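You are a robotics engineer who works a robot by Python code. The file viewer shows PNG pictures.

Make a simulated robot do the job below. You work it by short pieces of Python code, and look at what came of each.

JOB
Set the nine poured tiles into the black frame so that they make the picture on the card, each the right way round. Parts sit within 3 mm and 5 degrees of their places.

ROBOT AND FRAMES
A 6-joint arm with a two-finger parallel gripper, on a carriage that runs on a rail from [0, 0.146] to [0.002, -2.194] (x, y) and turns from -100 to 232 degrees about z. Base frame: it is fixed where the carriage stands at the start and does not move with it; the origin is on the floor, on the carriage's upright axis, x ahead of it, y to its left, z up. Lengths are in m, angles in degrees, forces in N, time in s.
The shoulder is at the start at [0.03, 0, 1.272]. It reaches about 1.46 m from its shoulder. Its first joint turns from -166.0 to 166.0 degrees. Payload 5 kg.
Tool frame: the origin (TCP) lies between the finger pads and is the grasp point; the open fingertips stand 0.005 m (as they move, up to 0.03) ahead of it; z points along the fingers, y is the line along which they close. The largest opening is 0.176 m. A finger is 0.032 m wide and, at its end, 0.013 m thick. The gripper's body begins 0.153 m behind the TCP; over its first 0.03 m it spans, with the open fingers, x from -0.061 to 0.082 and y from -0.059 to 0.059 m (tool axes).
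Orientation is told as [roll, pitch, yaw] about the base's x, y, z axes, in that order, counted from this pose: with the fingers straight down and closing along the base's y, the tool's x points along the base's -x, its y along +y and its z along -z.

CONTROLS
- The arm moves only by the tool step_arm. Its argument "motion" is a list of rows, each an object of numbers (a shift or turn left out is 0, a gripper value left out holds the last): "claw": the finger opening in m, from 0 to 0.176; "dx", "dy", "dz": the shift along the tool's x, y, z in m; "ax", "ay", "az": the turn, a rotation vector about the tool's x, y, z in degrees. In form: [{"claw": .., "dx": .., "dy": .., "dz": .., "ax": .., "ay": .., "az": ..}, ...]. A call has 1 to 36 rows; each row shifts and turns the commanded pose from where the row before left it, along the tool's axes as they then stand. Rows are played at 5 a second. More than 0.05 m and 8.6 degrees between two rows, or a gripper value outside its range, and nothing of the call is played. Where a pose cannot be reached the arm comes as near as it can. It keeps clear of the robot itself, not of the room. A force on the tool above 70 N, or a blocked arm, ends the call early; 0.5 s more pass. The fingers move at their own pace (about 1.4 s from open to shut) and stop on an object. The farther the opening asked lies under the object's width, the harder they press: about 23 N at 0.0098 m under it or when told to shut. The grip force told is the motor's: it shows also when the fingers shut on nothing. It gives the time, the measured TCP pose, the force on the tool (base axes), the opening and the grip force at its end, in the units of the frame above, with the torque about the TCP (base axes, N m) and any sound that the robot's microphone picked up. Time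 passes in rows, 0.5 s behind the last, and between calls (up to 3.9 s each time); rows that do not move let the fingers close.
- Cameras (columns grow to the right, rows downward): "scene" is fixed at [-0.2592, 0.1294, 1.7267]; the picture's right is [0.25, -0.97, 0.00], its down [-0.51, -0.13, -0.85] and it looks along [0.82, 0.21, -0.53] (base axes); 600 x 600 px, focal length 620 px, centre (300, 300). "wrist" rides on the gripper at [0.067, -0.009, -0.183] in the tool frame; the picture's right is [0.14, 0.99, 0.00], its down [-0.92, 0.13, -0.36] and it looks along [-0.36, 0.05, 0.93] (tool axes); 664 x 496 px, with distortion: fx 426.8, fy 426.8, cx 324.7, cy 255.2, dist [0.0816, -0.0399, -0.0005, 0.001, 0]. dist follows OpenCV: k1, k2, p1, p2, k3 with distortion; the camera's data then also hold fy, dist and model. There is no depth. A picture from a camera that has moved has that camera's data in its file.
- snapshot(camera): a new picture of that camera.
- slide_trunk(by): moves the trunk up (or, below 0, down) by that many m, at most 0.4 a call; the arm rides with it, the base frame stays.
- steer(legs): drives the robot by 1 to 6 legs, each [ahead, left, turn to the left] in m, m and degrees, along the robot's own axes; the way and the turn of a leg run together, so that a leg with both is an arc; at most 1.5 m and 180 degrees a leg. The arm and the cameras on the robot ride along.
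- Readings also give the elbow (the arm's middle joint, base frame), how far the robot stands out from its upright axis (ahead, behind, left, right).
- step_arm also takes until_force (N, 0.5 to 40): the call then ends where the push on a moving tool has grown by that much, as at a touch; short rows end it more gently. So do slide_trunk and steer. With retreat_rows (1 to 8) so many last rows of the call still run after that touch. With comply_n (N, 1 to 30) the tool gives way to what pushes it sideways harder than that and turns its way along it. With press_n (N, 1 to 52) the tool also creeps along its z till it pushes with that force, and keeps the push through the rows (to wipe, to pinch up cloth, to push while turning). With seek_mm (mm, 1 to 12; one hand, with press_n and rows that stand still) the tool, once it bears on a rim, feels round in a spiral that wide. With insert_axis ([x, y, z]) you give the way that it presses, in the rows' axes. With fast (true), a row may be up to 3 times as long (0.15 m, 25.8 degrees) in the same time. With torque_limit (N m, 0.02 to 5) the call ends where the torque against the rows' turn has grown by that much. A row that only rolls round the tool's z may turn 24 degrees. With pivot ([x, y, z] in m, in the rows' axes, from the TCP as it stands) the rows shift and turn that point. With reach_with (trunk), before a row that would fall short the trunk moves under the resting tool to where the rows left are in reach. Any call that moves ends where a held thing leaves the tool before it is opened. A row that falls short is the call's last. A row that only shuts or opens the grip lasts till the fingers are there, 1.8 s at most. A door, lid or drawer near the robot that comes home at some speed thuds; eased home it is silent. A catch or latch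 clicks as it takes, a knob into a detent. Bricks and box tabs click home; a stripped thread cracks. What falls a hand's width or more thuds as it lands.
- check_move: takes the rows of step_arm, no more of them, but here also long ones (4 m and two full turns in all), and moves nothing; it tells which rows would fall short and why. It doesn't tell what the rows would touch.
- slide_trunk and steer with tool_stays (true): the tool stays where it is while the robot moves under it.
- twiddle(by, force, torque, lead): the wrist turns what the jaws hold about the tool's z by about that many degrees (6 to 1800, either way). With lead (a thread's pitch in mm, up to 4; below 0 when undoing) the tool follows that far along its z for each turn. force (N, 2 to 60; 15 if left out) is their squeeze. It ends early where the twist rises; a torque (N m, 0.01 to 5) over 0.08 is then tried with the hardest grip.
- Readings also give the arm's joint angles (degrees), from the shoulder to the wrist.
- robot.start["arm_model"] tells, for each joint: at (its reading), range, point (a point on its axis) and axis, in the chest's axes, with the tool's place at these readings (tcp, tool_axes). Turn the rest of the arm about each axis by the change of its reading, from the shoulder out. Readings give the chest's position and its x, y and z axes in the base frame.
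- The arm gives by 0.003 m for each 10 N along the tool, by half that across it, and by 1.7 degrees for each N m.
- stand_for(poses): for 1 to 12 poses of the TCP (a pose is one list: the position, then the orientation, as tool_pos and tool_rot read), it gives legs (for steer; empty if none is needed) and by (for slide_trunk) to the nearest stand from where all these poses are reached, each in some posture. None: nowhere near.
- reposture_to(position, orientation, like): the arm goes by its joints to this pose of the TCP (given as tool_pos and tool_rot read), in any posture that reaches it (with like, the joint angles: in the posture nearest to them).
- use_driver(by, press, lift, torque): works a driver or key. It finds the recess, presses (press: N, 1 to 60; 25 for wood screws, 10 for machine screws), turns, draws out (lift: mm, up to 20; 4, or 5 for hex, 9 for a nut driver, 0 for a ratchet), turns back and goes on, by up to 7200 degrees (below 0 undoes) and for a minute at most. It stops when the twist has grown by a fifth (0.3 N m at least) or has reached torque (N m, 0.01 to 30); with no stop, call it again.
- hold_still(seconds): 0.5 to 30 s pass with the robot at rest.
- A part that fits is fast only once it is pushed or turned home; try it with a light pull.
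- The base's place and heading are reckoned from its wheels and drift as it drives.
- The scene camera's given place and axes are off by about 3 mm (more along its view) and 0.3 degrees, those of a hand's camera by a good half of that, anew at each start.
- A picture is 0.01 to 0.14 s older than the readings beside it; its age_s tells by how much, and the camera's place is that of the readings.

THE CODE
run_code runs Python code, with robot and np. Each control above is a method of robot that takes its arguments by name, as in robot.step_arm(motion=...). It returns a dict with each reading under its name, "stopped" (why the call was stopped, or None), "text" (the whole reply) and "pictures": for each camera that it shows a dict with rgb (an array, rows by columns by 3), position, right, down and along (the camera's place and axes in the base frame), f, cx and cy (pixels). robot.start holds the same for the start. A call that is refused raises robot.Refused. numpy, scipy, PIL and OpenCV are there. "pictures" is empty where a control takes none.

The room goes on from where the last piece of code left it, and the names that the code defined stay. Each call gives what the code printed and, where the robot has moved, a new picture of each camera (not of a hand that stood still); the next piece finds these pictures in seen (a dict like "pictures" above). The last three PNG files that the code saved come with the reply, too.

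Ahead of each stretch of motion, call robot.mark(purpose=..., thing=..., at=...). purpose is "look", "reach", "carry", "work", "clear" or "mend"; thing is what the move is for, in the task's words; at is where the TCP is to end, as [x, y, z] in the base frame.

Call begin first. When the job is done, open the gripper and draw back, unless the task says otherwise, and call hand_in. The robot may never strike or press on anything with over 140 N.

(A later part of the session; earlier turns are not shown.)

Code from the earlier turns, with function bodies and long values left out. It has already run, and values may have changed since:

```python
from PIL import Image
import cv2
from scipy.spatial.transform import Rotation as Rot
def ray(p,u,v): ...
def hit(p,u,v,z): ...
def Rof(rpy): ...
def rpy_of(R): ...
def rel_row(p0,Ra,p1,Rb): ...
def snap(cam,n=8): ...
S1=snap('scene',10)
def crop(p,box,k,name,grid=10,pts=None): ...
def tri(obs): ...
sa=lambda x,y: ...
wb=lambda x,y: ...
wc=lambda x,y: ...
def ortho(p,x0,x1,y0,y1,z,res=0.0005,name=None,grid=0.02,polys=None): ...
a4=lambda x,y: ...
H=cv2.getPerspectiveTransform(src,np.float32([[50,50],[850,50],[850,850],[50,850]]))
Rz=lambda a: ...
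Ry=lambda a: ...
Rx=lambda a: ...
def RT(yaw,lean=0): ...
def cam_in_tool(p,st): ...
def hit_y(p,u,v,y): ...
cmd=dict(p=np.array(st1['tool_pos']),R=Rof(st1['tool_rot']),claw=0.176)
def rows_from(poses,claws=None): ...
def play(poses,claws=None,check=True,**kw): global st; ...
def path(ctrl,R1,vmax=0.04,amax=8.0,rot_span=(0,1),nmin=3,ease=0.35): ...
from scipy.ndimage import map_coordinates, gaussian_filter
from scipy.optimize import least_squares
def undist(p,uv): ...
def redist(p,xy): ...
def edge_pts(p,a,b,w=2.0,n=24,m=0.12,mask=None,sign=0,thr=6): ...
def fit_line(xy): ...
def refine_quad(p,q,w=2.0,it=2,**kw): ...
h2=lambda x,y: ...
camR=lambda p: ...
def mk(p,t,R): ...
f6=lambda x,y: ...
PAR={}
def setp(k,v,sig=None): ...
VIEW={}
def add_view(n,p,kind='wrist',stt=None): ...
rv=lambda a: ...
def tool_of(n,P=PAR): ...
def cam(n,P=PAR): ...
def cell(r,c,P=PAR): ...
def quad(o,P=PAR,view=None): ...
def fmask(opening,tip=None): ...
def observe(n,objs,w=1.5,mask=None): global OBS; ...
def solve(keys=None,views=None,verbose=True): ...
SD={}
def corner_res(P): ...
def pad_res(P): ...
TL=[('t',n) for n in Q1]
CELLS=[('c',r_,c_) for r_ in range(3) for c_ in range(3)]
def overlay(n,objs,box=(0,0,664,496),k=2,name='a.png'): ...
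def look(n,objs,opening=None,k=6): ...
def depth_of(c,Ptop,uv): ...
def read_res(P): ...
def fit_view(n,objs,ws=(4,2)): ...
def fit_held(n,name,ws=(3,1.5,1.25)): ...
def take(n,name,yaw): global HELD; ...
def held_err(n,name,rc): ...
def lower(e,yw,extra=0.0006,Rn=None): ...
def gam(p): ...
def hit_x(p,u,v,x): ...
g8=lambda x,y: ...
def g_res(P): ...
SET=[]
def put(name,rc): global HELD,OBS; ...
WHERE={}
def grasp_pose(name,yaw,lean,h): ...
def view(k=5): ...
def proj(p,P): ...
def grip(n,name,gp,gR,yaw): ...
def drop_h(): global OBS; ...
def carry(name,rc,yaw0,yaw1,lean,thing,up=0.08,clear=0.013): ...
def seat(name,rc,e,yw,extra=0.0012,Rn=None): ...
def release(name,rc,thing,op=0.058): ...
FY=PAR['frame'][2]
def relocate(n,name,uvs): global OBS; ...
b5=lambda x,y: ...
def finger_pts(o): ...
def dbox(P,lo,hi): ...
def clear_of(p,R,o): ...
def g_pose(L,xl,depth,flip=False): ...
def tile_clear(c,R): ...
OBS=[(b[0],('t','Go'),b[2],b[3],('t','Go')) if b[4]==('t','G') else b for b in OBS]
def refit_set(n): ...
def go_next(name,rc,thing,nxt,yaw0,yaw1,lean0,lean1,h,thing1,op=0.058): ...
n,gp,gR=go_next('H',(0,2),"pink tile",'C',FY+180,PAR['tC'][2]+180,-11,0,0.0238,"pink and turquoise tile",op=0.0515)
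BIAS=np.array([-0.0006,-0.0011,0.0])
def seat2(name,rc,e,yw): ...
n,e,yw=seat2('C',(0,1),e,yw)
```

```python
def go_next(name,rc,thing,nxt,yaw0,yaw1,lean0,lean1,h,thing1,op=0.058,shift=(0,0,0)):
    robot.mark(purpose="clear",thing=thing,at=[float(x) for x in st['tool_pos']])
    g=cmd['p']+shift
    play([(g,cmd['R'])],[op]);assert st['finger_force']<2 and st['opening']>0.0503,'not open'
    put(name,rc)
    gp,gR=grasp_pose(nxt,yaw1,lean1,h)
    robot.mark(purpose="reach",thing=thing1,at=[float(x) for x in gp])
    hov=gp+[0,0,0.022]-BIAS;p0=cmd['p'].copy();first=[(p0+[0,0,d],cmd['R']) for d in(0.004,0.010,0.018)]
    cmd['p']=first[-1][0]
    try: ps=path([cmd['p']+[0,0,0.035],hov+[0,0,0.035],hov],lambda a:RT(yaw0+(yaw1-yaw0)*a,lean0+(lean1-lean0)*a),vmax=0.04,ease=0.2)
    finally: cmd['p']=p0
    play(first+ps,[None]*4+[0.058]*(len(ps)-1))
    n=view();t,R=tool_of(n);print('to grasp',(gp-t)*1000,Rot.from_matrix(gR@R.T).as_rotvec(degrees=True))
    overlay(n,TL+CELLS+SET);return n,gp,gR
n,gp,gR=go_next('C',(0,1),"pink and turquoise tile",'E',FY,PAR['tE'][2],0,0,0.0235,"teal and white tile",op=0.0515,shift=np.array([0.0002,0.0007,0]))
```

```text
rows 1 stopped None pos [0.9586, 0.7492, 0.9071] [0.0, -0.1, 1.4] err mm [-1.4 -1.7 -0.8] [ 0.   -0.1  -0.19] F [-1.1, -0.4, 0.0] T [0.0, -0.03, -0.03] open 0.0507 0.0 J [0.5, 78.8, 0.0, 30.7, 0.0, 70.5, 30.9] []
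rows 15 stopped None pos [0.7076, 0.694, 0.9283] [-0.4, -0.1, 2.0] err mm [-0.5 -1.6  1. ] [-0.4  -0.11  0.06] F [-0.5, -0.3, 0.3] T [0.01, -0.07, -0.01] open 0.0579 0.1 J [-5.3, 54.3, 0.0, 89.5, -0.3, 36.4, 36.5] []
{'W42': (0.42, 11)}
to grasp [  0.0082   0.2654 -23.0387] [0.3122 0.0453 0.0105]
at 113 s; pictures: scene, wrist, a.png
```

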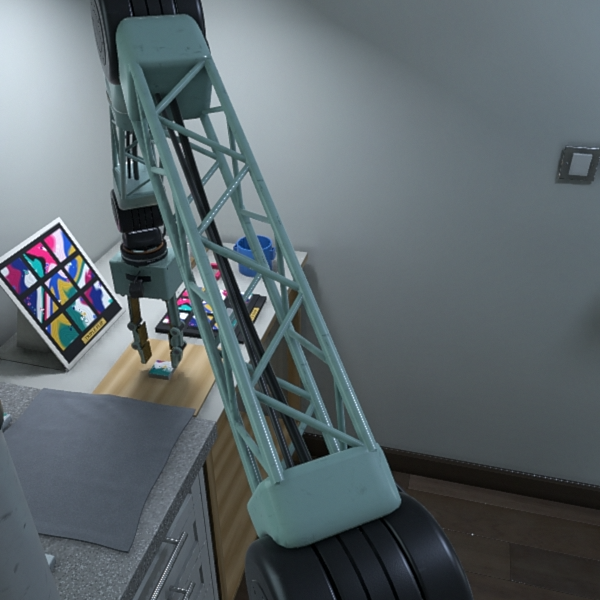

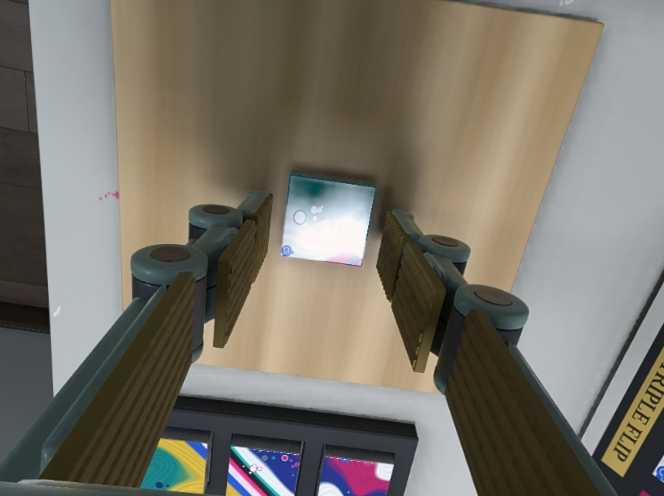

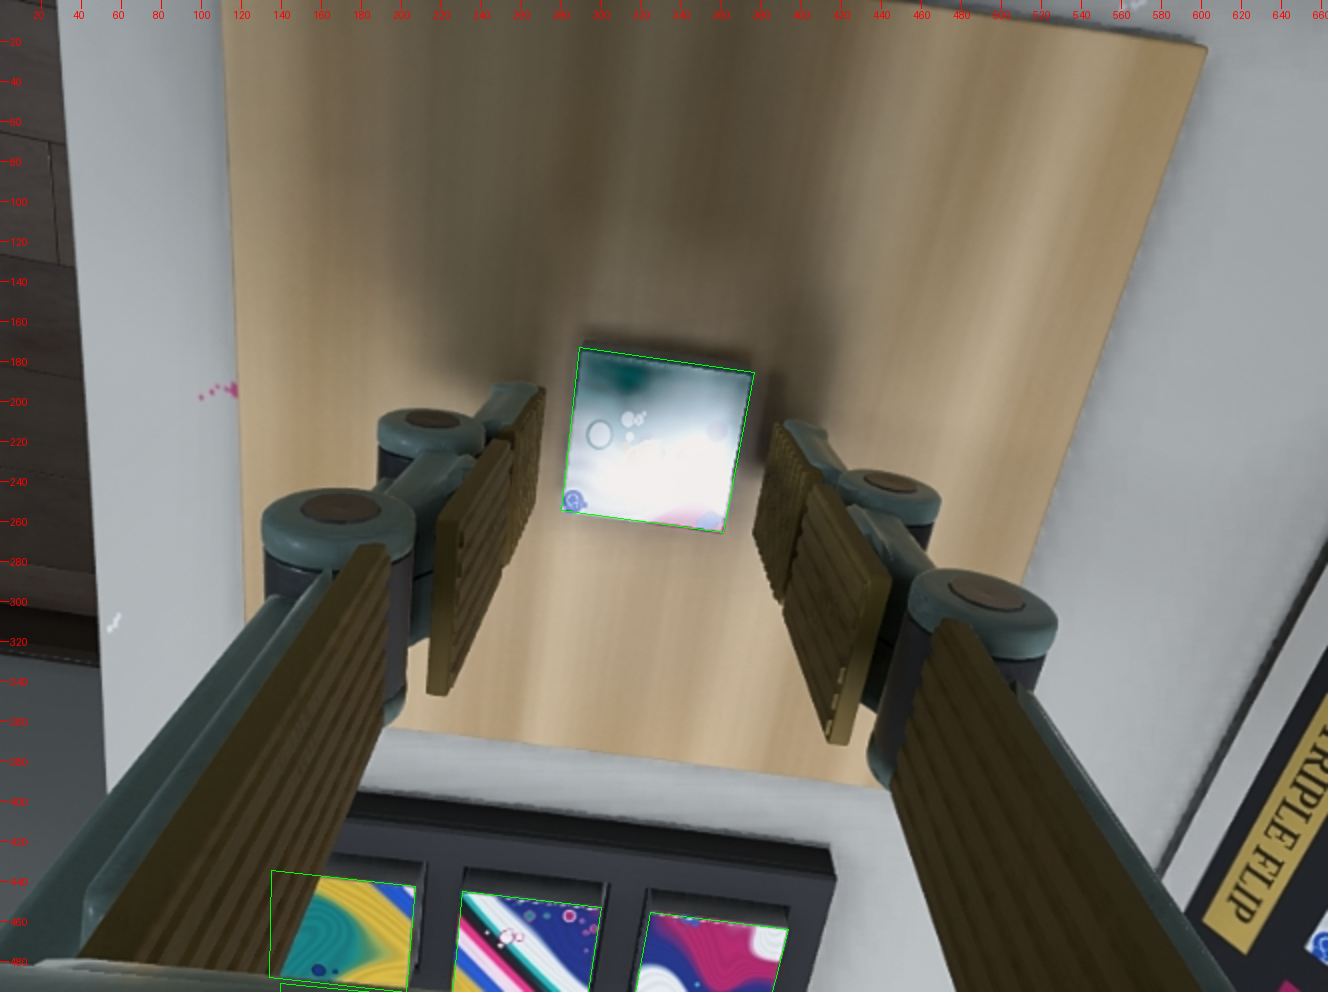

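```python
n=grip(n,'E',gp,gR,PAR['tE'][2])
BIAS=np.array([-0.0005,-0.001,0.0])
n,e,yw=carry('E',(2,1),PAR['tE'][2],FY,0,"teal and white tile",up=0.06,clear=0.016)
refit_set(n);e,yw=held_err(n,'E',(2,1))
crop(gam(VIEW[n]['p']),(250,160,420,300),6,'b.png',10,[proj(cam(n),quad(('h','E'),view=n))])
```

```text
rows 4 stopped None pos [0.7066, 0.693, 0.9054] [0.3, 0.3, 1.8] err mm [-1.6 -2.8  1.1] [ 0.07  0.28 -0.15] F [0.1, 0.3, 0.0] T [-0.03, 0.0, 0.02] open 0.048 22.7 J [-5.1, 55.8, 0.0, 89.5, 0.6, 34.8, 35.5] []
{'W43': (0.44, 2)}
held [-0.0002  0.0004  0.0235  0.004   0.0302  0.1328] [0.0001 0.0001 0.0003 0.1496 0.148  0.3017]
rows 13 stopped None pos [0.9612, 0.6207, 0.9237] [-0.3, 0.1, 2.0] err mm [-1.2 -1.2 -0.6] [-0.3   0.09  0.25] F [0.0, 0.7, 0.0] T [0.01, -0.02, 0.01] open 0.048 22.0 J [6.5, 68.7, 0.0, 53.2, -0.2, 58.5, 24.5] []
{'W44': (0.27, 22)}
held [-0.0003 -0.0001  0.0233  0.0033 -0.0168 -0.0773] [0.0001 0.0001 0.0003 0.1494 0.1467 0.2754]
tile bottom - pocket floor mm [-1.66 -0.38 15.55] yaw 0.38 normal [-0.002  0.009  1.   ] tool-cmd [-2.2 -0.6 -0.8]
F [ 0.09 -0.58] -0.02
I [0.27 0.33] 0.36
B [-0.48 -0.3 ] -0.14
A [ 0.06 -0.07] -0.63
D [ 0.19 -0.12] -0.36
G [0.11 0.67] 0.01
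H [-0.49  0.47] 0.03
C [-0.42  0.07] -0.3
setz [0.8852]
tile bottom - pocket floor mm [-1.66 -0.36 15.54] yaw 0.41 normal [-0.002  0.009  1.   ] tool-cmd [-2.2 -0.6 -0.8]
at 118 s; pictures: scene, wrist, a.png, b.png
```

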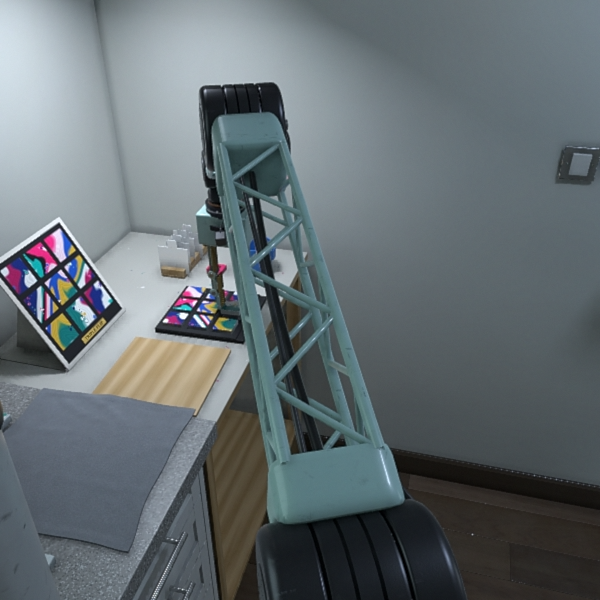

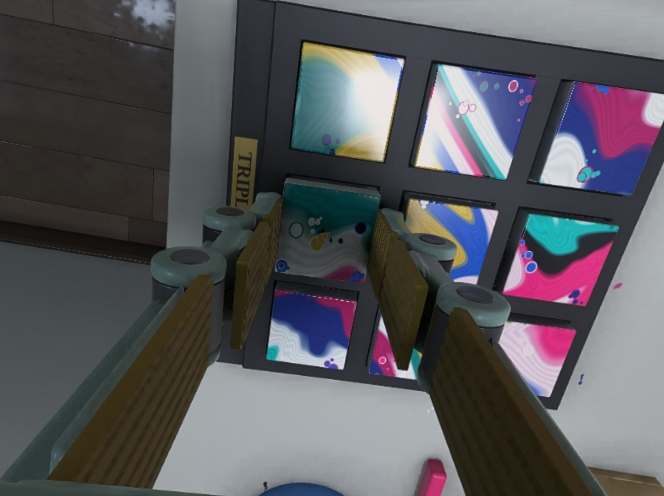

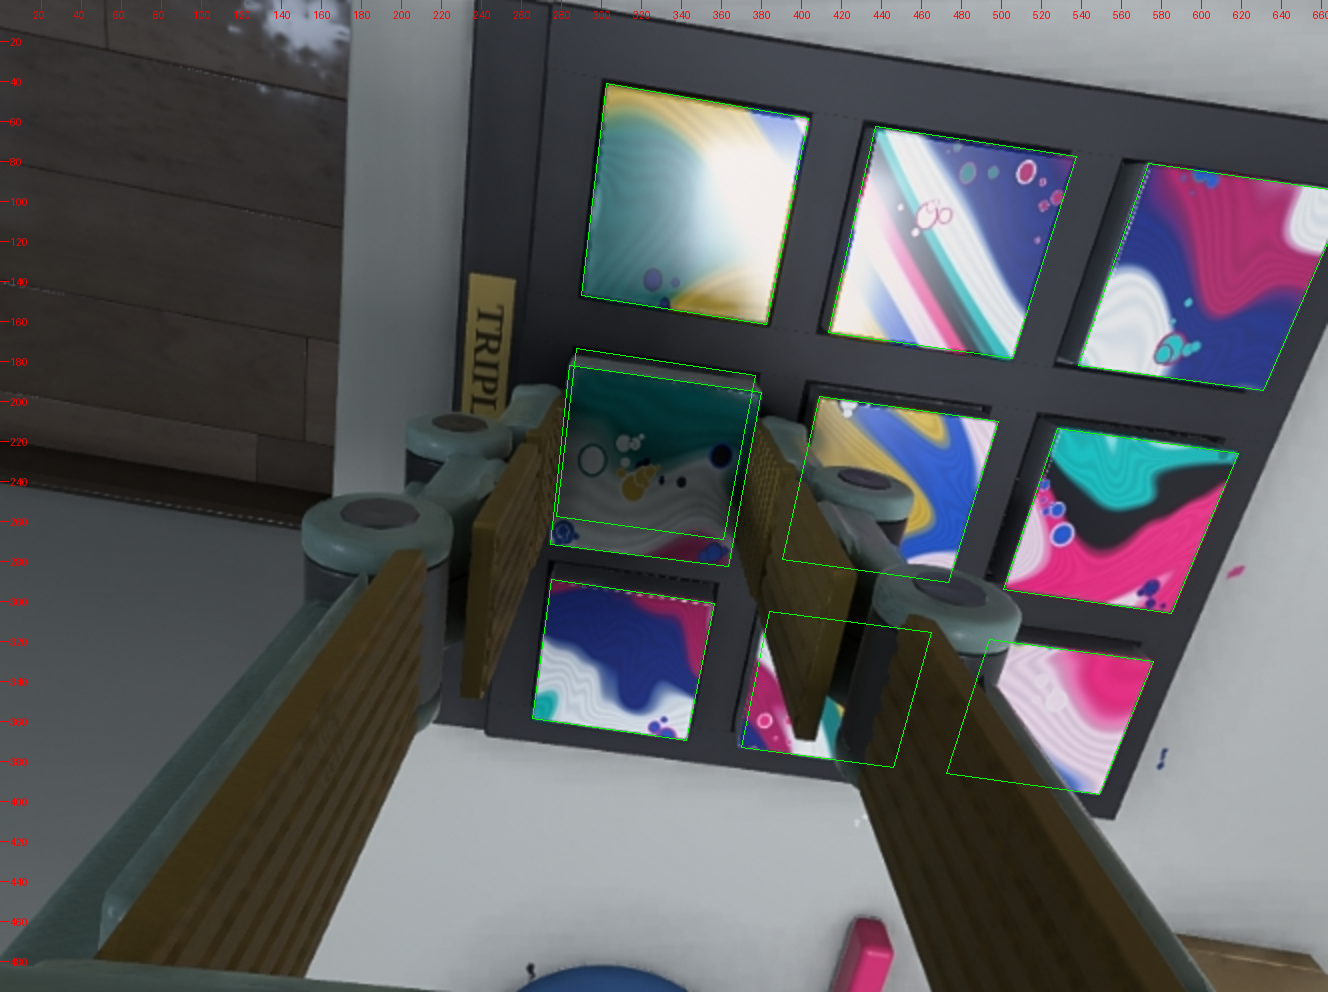

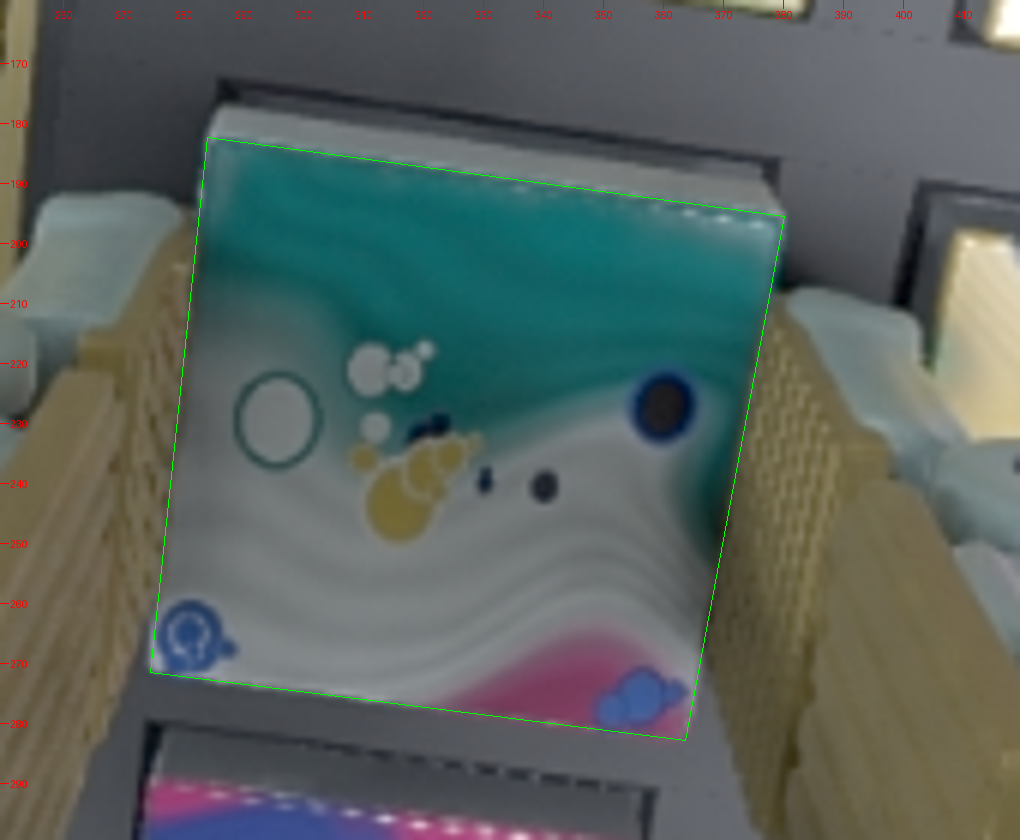

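```python
n,e,yw=seat2('E',(2,1),e*[0.9,0.6,1],yw)
```

```text
rows 5 stopped None pos [0.9628, 0.6198, 0.9083] [-0.3, 0.2, 1.3] err mm [-0.9 -2.3  0.1] [-0.3   0.19 -0.16] F [0.7, -0.3, 0.3] T [-0.01, -0.02, 0.01] open 0.048 22.2 J [6.6, 69.8, 0.0, 52.5, -0.2, 58.0, 24.9] []
{'W45': (0.26, 21)}
held [-0.0003 -0.0001  0.0234 -0.0003 -0.013  -0.0879] [0.0002 0.0001 0.0003 0.1495 0.1482 0.2936]
tile bottom - pocket floor mm [ 0.72 -0.31  0.51] yaw -0.09 normal [-0.003  0.009  1.   ] tool-cmd [-1.3 -0.8  0.2]
at 119 s; pictures: scene, wrist, a.png
```

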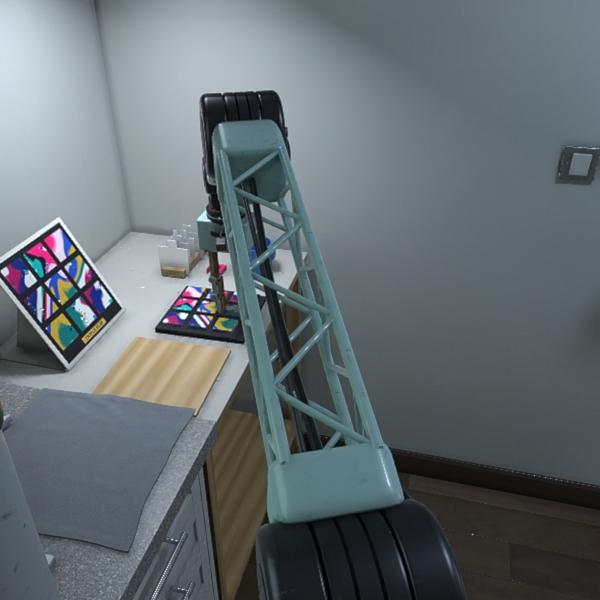

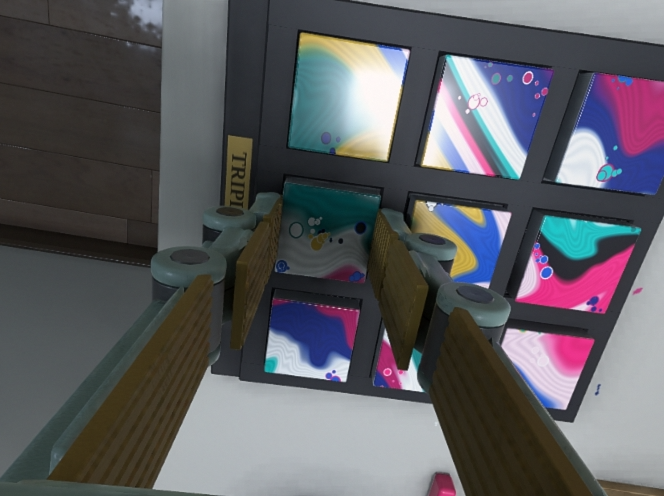

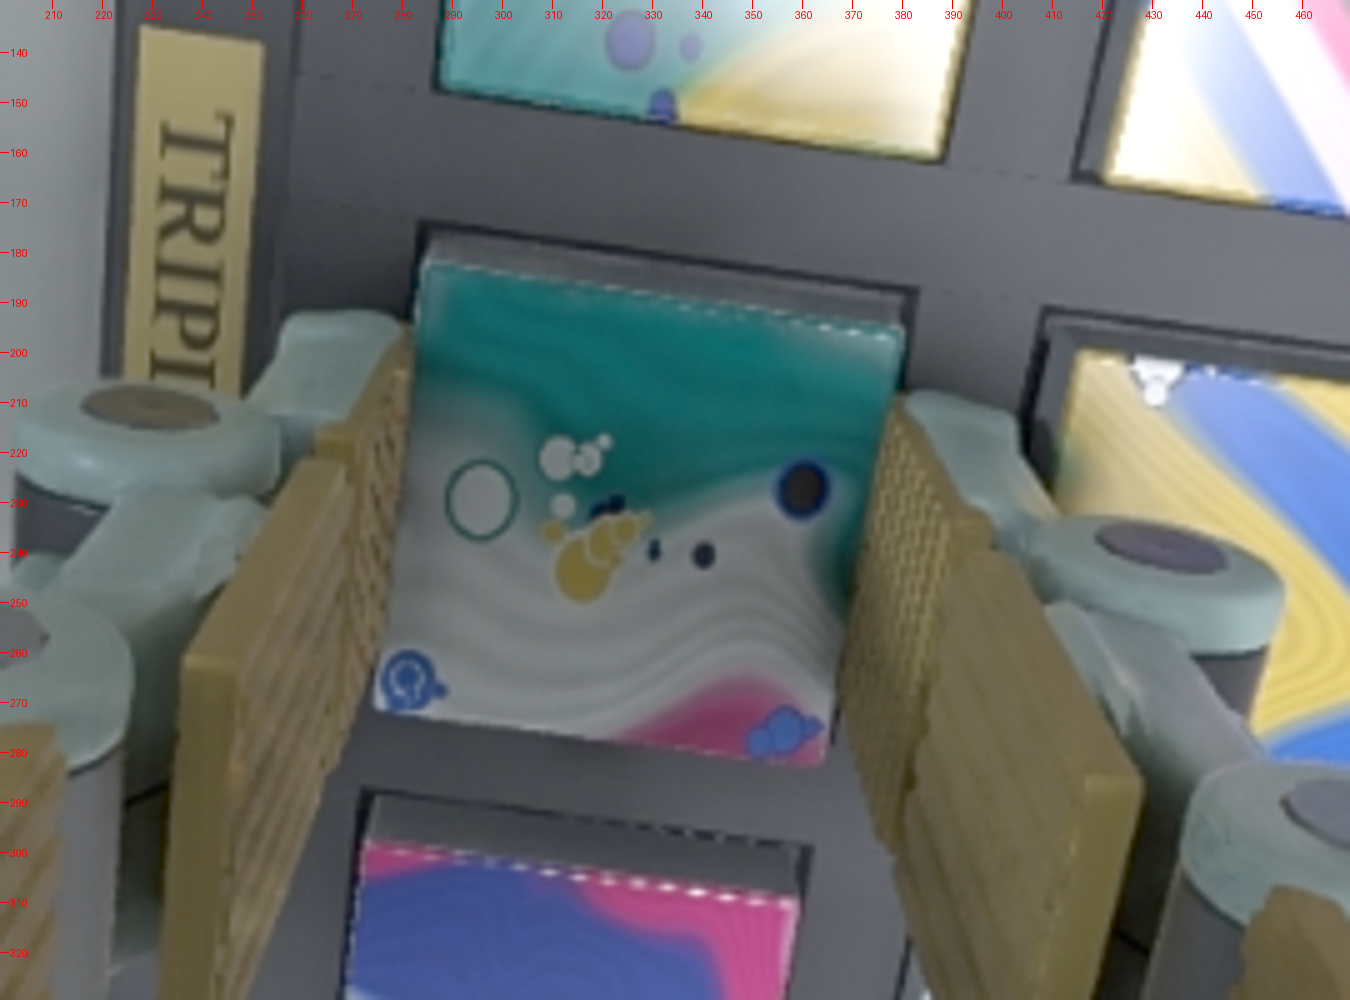

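```python
end=np.array([0.945,0.665,1.04])
robot.mark(purpose="clear",thing="teal and white tile",at=[float(x) for x in end])
play([(cmd['p']+[-0.0003,0,0],cmd['R'])],[0.052]);assert st['finger_force']<2 and st['opening']>0.0503
put('E',(2,1))
p0=cmd['p'].copy();first=[(p0+[0,0,d],cmd['R']) for d in(0.004,0.010,0.019)]
cmd['p']=first[-1][0];ps=path([cmd['p']+[0,0,0.06],end],RT(4),vmax=0.025,ease=0.25);cmd['p']=p0
play(first+ps,[None]*4+[0.176]*(len(ps)-1))
n=view(10);refit_set(n)
overlay(n,SET,name='a.png')
c=cam(n);f=PAR['frame']
us=(np.arange(900)-450)/800*0.176;vs=-(np.arange(1000)-450)/800*0.176;U,V=np.meshgrid(us,vs)
Pw=np.stack([U,V,0*U],-1)@Rz(f[2]).T+[f[0],f[1],PAR['setz'][0]];uv=proj(c,Pw).astype(np.float32)
top=cv2.remap(c['rgb'],uv[...,0],uv[...,1],cv2.INTER_CUBIC)
Sf=snap('scene',8);CARD2=cv2.warpPerspective(Sf['rgb'],H,(900,1000),flags=cv2.INTER_CUBIC)
Image.fromarray(np.hstack([CARD2,top])).resize((1440,800),Image.LANCZOS).save('b.png')
```

```text
rows 1 stopped None pos [0.9627, 0.6203, 0.9082] [-0.3, 0.3, 1.3] err mm [-0.7 -1.8 -0. ] [-0.31  0.29 -0.16] F [-0.2, -0.6, -1.3] T [-0.03, -0.01, 0.0] open 0.0518 0.1 J [6.6, 69.8, 0.0, 52.3, -0.1, 58.2, 24.8] []
rows 10 stopped None pos [0.9449, 0.6634, 1.0384] [-0.2, 0.1, 4.3] err mm [-0.1 -1.6 -1.6] [-0.21  0.09  0.3 ] F [0.2, -0.8, -1.2] T [0.0, -0.01, 0.0] open 0.1753 0.1 J [4.0, 63.6, 0.0, 50.2, -0.2, 66.3, 24.7] []
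{'W46': (0.25, 36)}
F [ 0.09 -0.59] 0.02
I [0.26 0.31] 0.35
B [-0.47 -0.29] -0.17
A [ 0.05 -0.08] -0.67
D [ 0.17 -0.12] -0.43
G [0.17 0.63] -0.1
H [-0.51  0.51] 0.08
C [-0.35  0.09] -0.34
E [ 0.36 -0.27] -0.01
setz [0.8852]
at 123 s; pictures: scene, wrist, a.png, b.png
```

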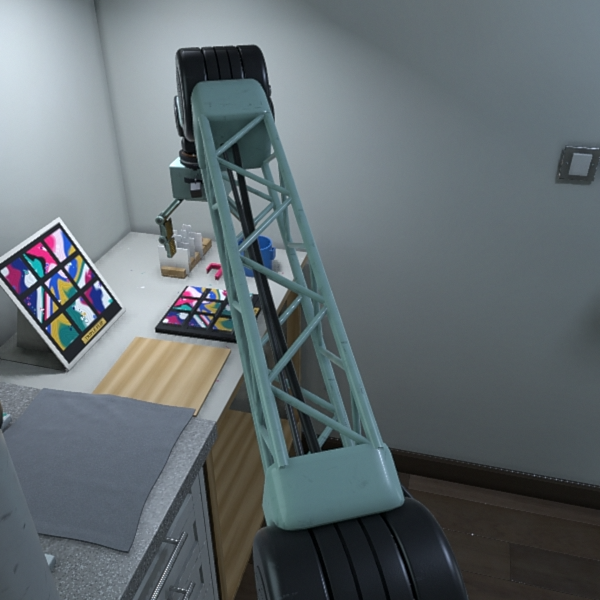

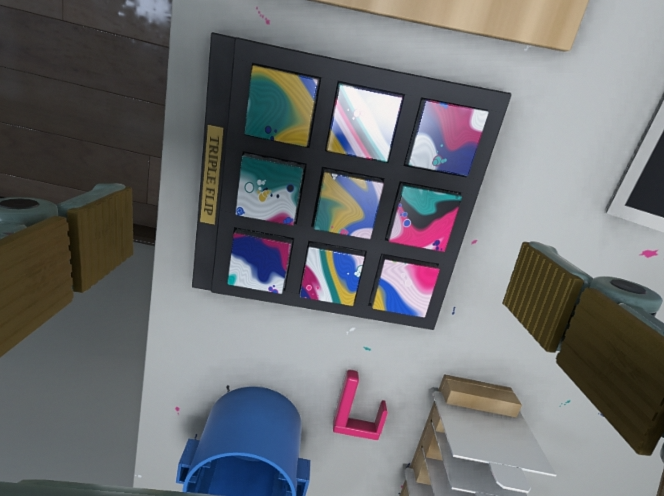

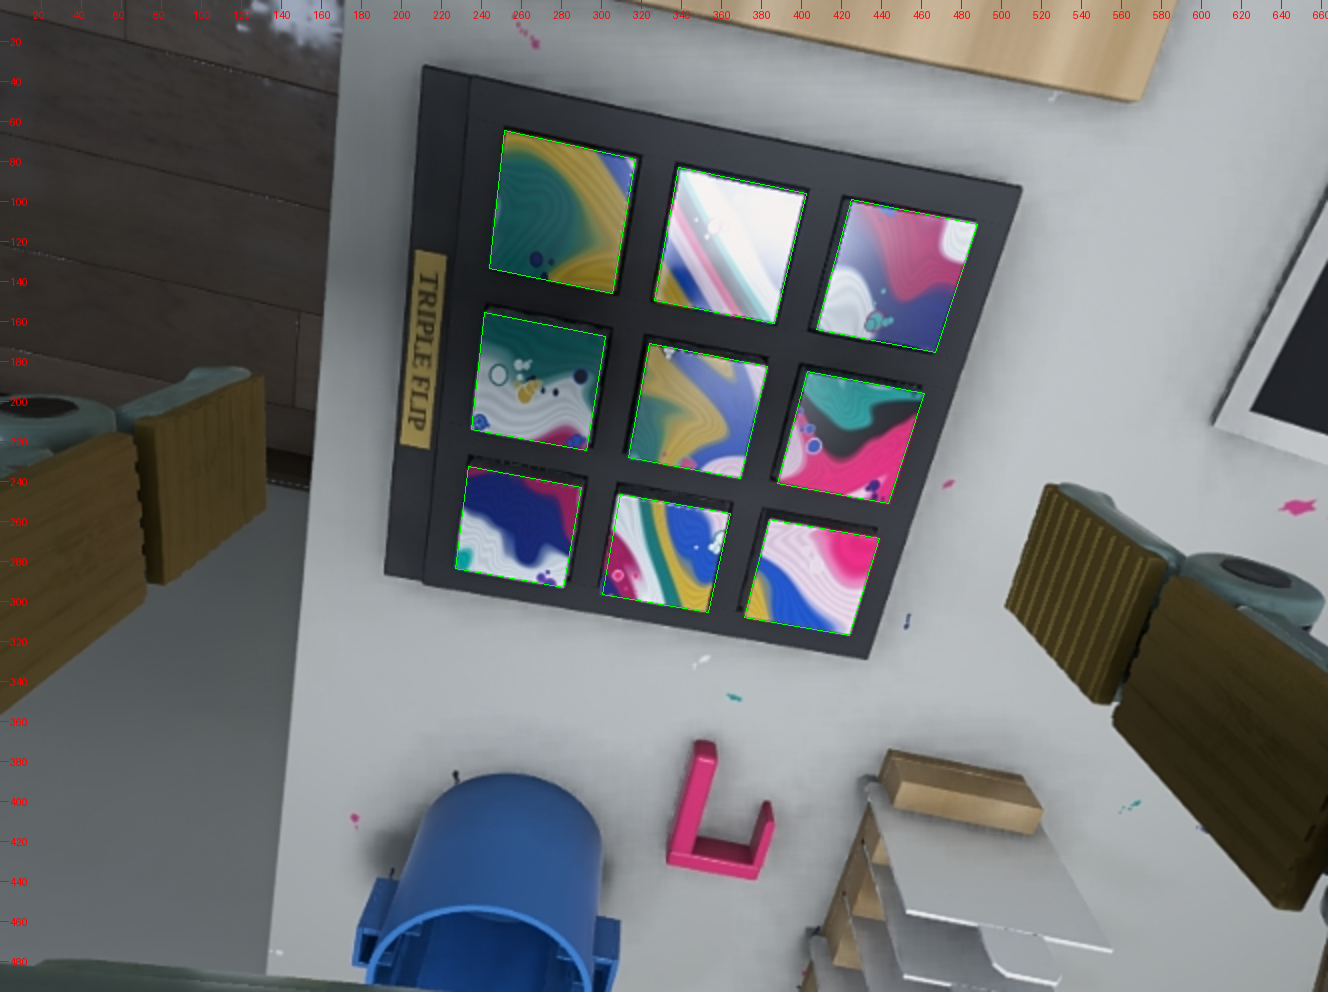

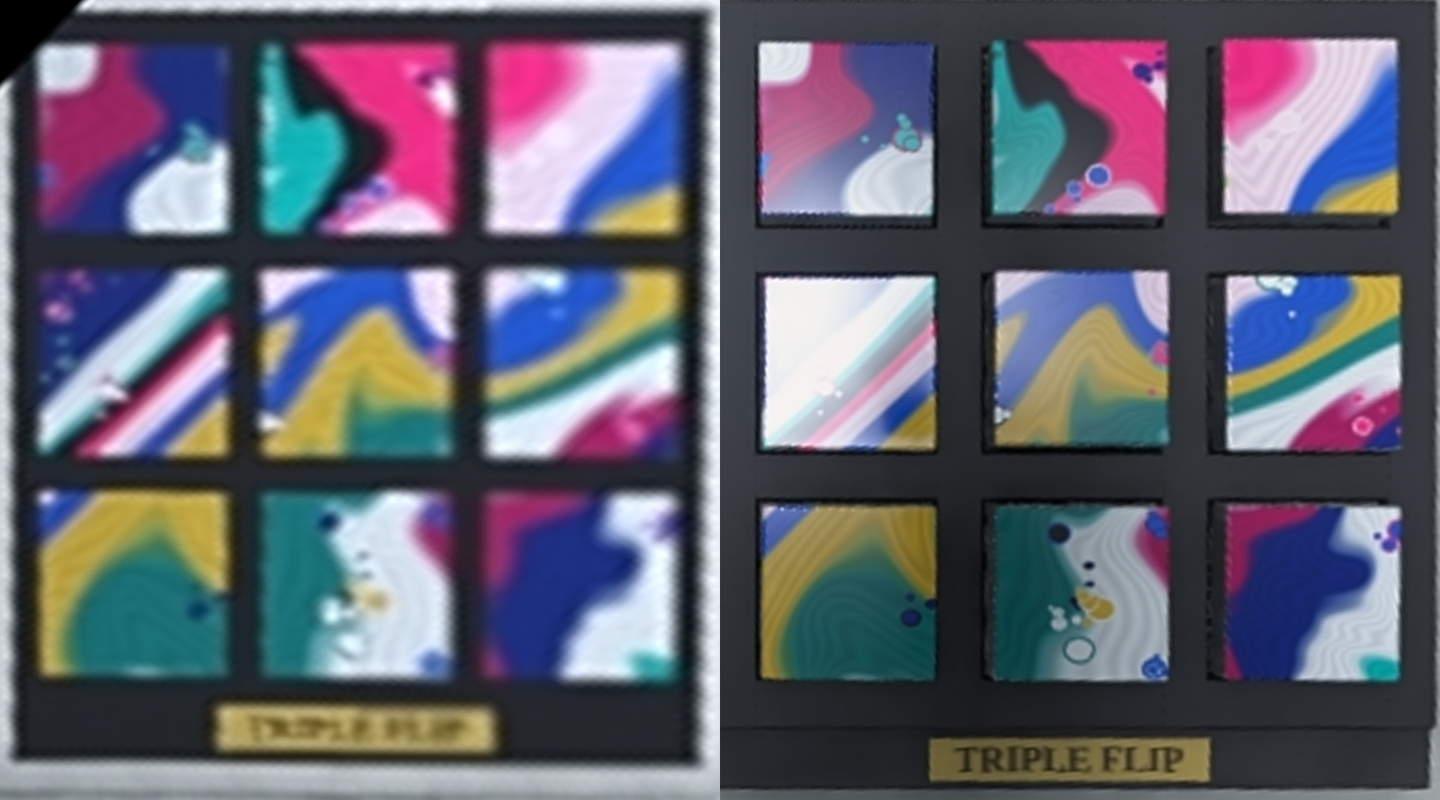

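```python
add_view('Sf',Sf,'scene');ms=np.zeros((600,600),np.uint8);cv2.fillPoly(ms,[np.int32([(218,270),(246,400),(400,400),(400,270)])],1);VIEW['Sf']['mask']=ms
observe('Sf',SET,1.25)
keep=list(OBS)
for o in SET:
    k=o[1];nm='z'+k;setp('t'+nm,[*PAR['s'+k],PAR['setz'][0],0,0],np.array([.02,.02,10,.02,10,10]))
    OBS=[(b[0],('t',nm),b[2],b[3],('t',nm)) for b in keep if b[4]==o]
    solve(['t'+nm],None,False);q=PAR['t'+nm]
    print(k,WHERE[k],'xy mm',((q[:2]-cell(*WHERE[k])[:2])*1000).round(1),'yaw',round(q[2]-FY,1),'top z',round(q[3],4),'tilt',q[4:].round(1),'sd',SD['t'+nm][3:].round(4))
OBS=keep
Image.fromarray(np.hstack([S1['rgb'][200:560,:300],Sf['rgb'][200:560,:300]])).resize((1500,900),Image.LANCZOS).save('a.png')
```

```text
F (1, 0) xy mm [ 0.1 -0.6] yaw 0.1 top z 0.8852 tilt [ 0.2 -0.1] sd [0.0001 0.1896 0.1807]
I (1, 2) xy mm [0.3 0.3] yaw 0.4 top z 0.8852 tilt [-0.2  0.1] sd [0.0001 0.275  0.2197]
B (0, 0) xy mm [-0.5 -0.3] yaw -0.2 top z 0.8853 tilt [-0.3  0.2] sd [0.0001 0.2403 0.2065]
A (2, 2) xy mm [ 0.1 -0.1] yaw -0.7 top z 0.8849 tilt [-0.3 -0.8] sd [0.0001 0.2394 0.2113]
D (2, 0) xy mm [ 0.1 -0.1] yaw -0.2 top z 0.8855 tilt [ 0.6 -0.9] sd [0.0001 0.2329 0.6269]
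G (1, 1) xy mm [0.2 0.5] yaw -0.0 top z 0.8852 tilt [ 0.9 -0.7] sd [0.0002 0.6324 0.6359]
H (0, 2) xy mm [-0.8  0.4] yaw 0.2 top z 0.8857 tilt [0.5 0.2] sd [0.0004 0.6359 0.3136]
C (0, 1) xy mm [-0.3  0.3] yaw -0.5 top z 0.8848 tilt [ 0.2 -0.8] sd [0.0003 0.3037 0.4552]
E (2, 1) xy mm [-0.1  0.2] yaw -1.0 top z 0.8871 tilt [-4.5  0.6] sd [0.0011 2.9827 1.4763]
at 123 s; pictures: a.png
```

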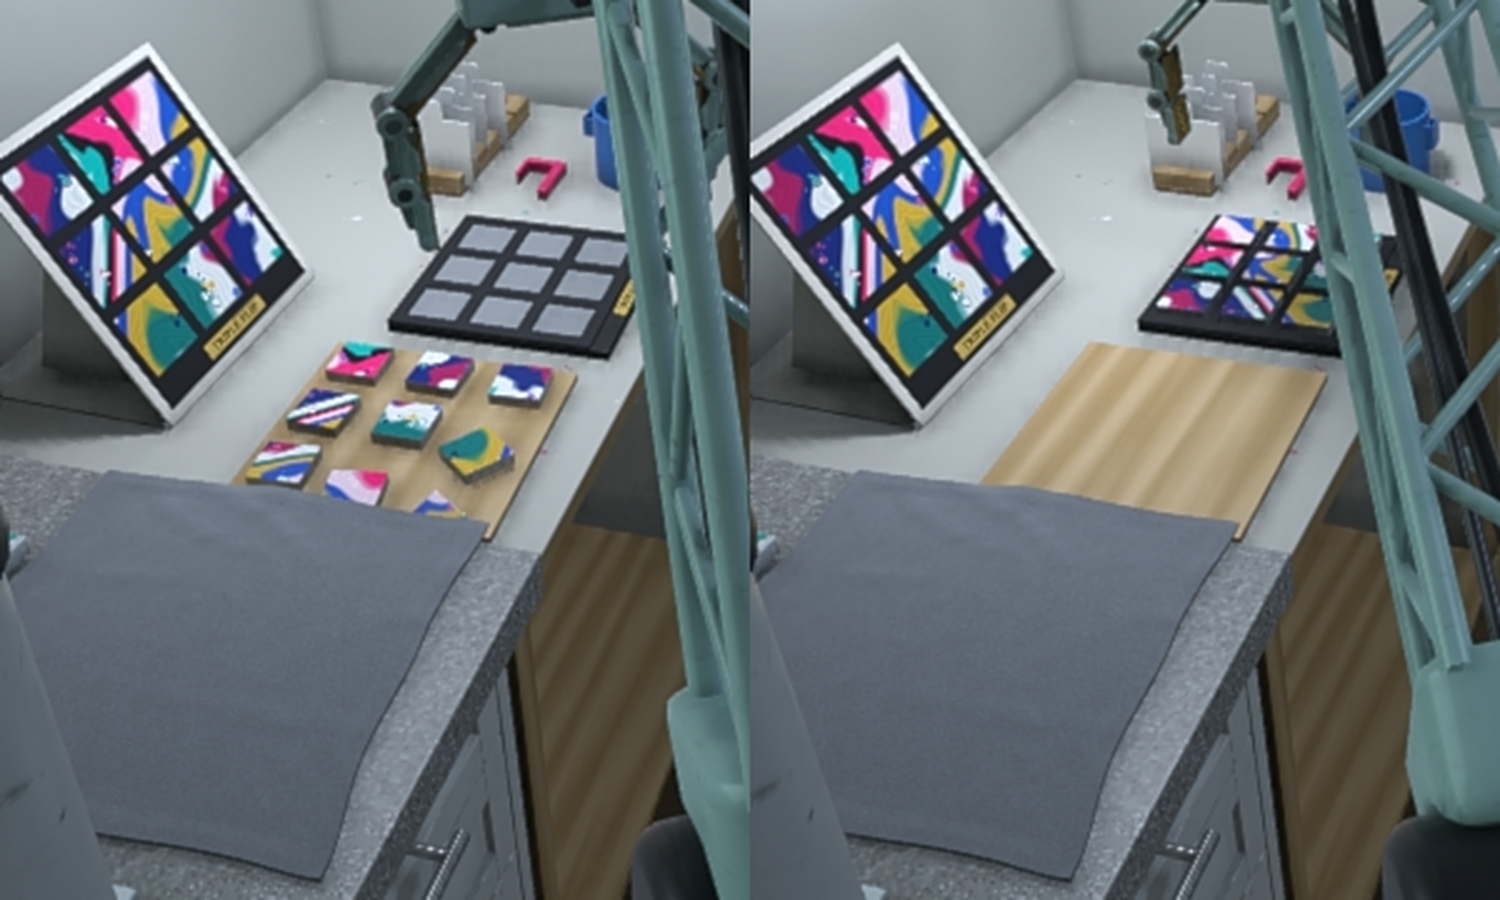

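```python
gx=np.linspace(-0.021,0.021,70);GU,GV=np.meshgrid(gx,gx);GP=np.stack([GU,GV,0*GU],-1)
def samp(c,q,blur=0):
    Pw=GP@(Rz(q[2])@Ry(q[5])@Rx(q[4])).T+[q[0],q[1],q[3]];uv=proj(c,Pw)
    return np.stack([map_coordinates(c['avg'][...,k].astype(float),[uv[...,1],uv[...,0]],order=1) for k in range(3)],-1)
def band(a):
    b=gaussian_filter(a,(1,1,0))-gaussian_filter(a,(4,4,0));return b/np.sqrt(gaussian_filter((b**2).sum(-1),8)+9)[...,None]
for k,refs in(('E',['W12','W17']),('A',['W17']),('C',['W38','W14']),('D',['W16'])):
    for rf in refs:
        ref=band(samp(cam(rf),[*PAR['t'+k],PAR['tile'][0],0,0]));c=cam('W46');q0=np.array([*PAR['s'+k],PAR['setz'][0],0,0])
        rot=min(range(4),key=lambda j:((band(samp(c,q0+[0,0,90*j,0,0,0]))-ref)**2).sum());q0[2]+=90*rot
        sc=np.array([.001,.001,1,.001,1,1])
        so=least_squares(lambda x:(band(samp(c,q0+(x-1)*sc))-ref).ravel(),np.ones(6),diff_step=0.02,loss='soft_l1',f_scale=0.3)
        q=q0+(so.x-1)*sc;print(k,rf,((q[:2]-cell(*WHERE[k])[:2])*1000).round(2),'yaw',round(q[2]-90*rot-FY,2),'z',round(q[3],4),'tilt',q[4:].round(1),round(so.cost))
crop(gam(VIEW['W46']['p']),(215,125,335,255),8,'a.png')
crop(Sf,(180,285,250,340),14,'b.png',10,[proj(cam('Sf'),quad(o)) for o in SET])
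```

```text
E W12 [ 0.69 -0.5 ] yaw -0.28 z 0.8849 tilt [ 0.  -0.2] 44
E W17 [ 1.11 -0.32] yaw -0.31 z 0.8846 tilt [-0.2 -0. ] 56
A W17 [ 0.81 -0.29] yaw -1.26 z 0.8843 tilt [-0.4 -0.8] 68
C W38 [-0.26  0.31] yaw -0.37 z 0.8848 tilt [-0.  -0.1] 62
C W14 [-0.51  0.03] yaw -0.52 z 0.8855 tilt [0.3 0.1] 59
D W16 [ 0.21 -0.35] yaw -0.67 z 0.8834 tilt [1.7 1.6] 113
at 123 s; pictures: a.png, b.png
```

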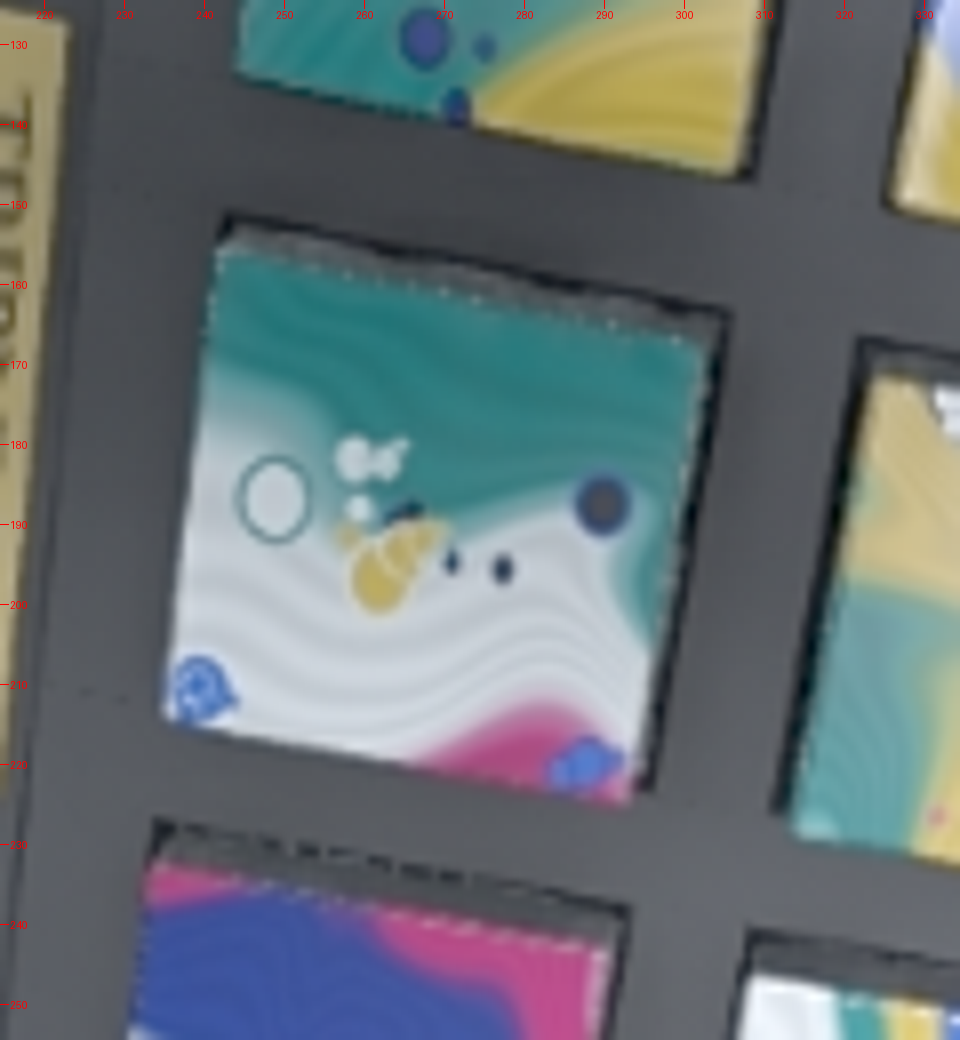

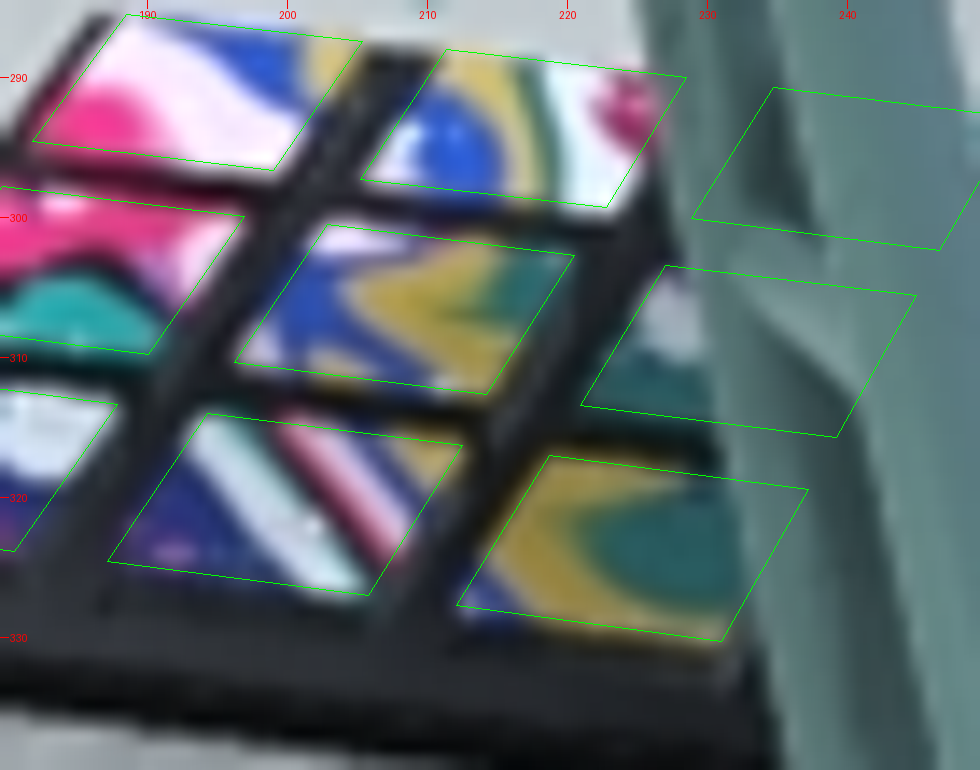

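Request:
hand_in()

```text
Handed in.
```

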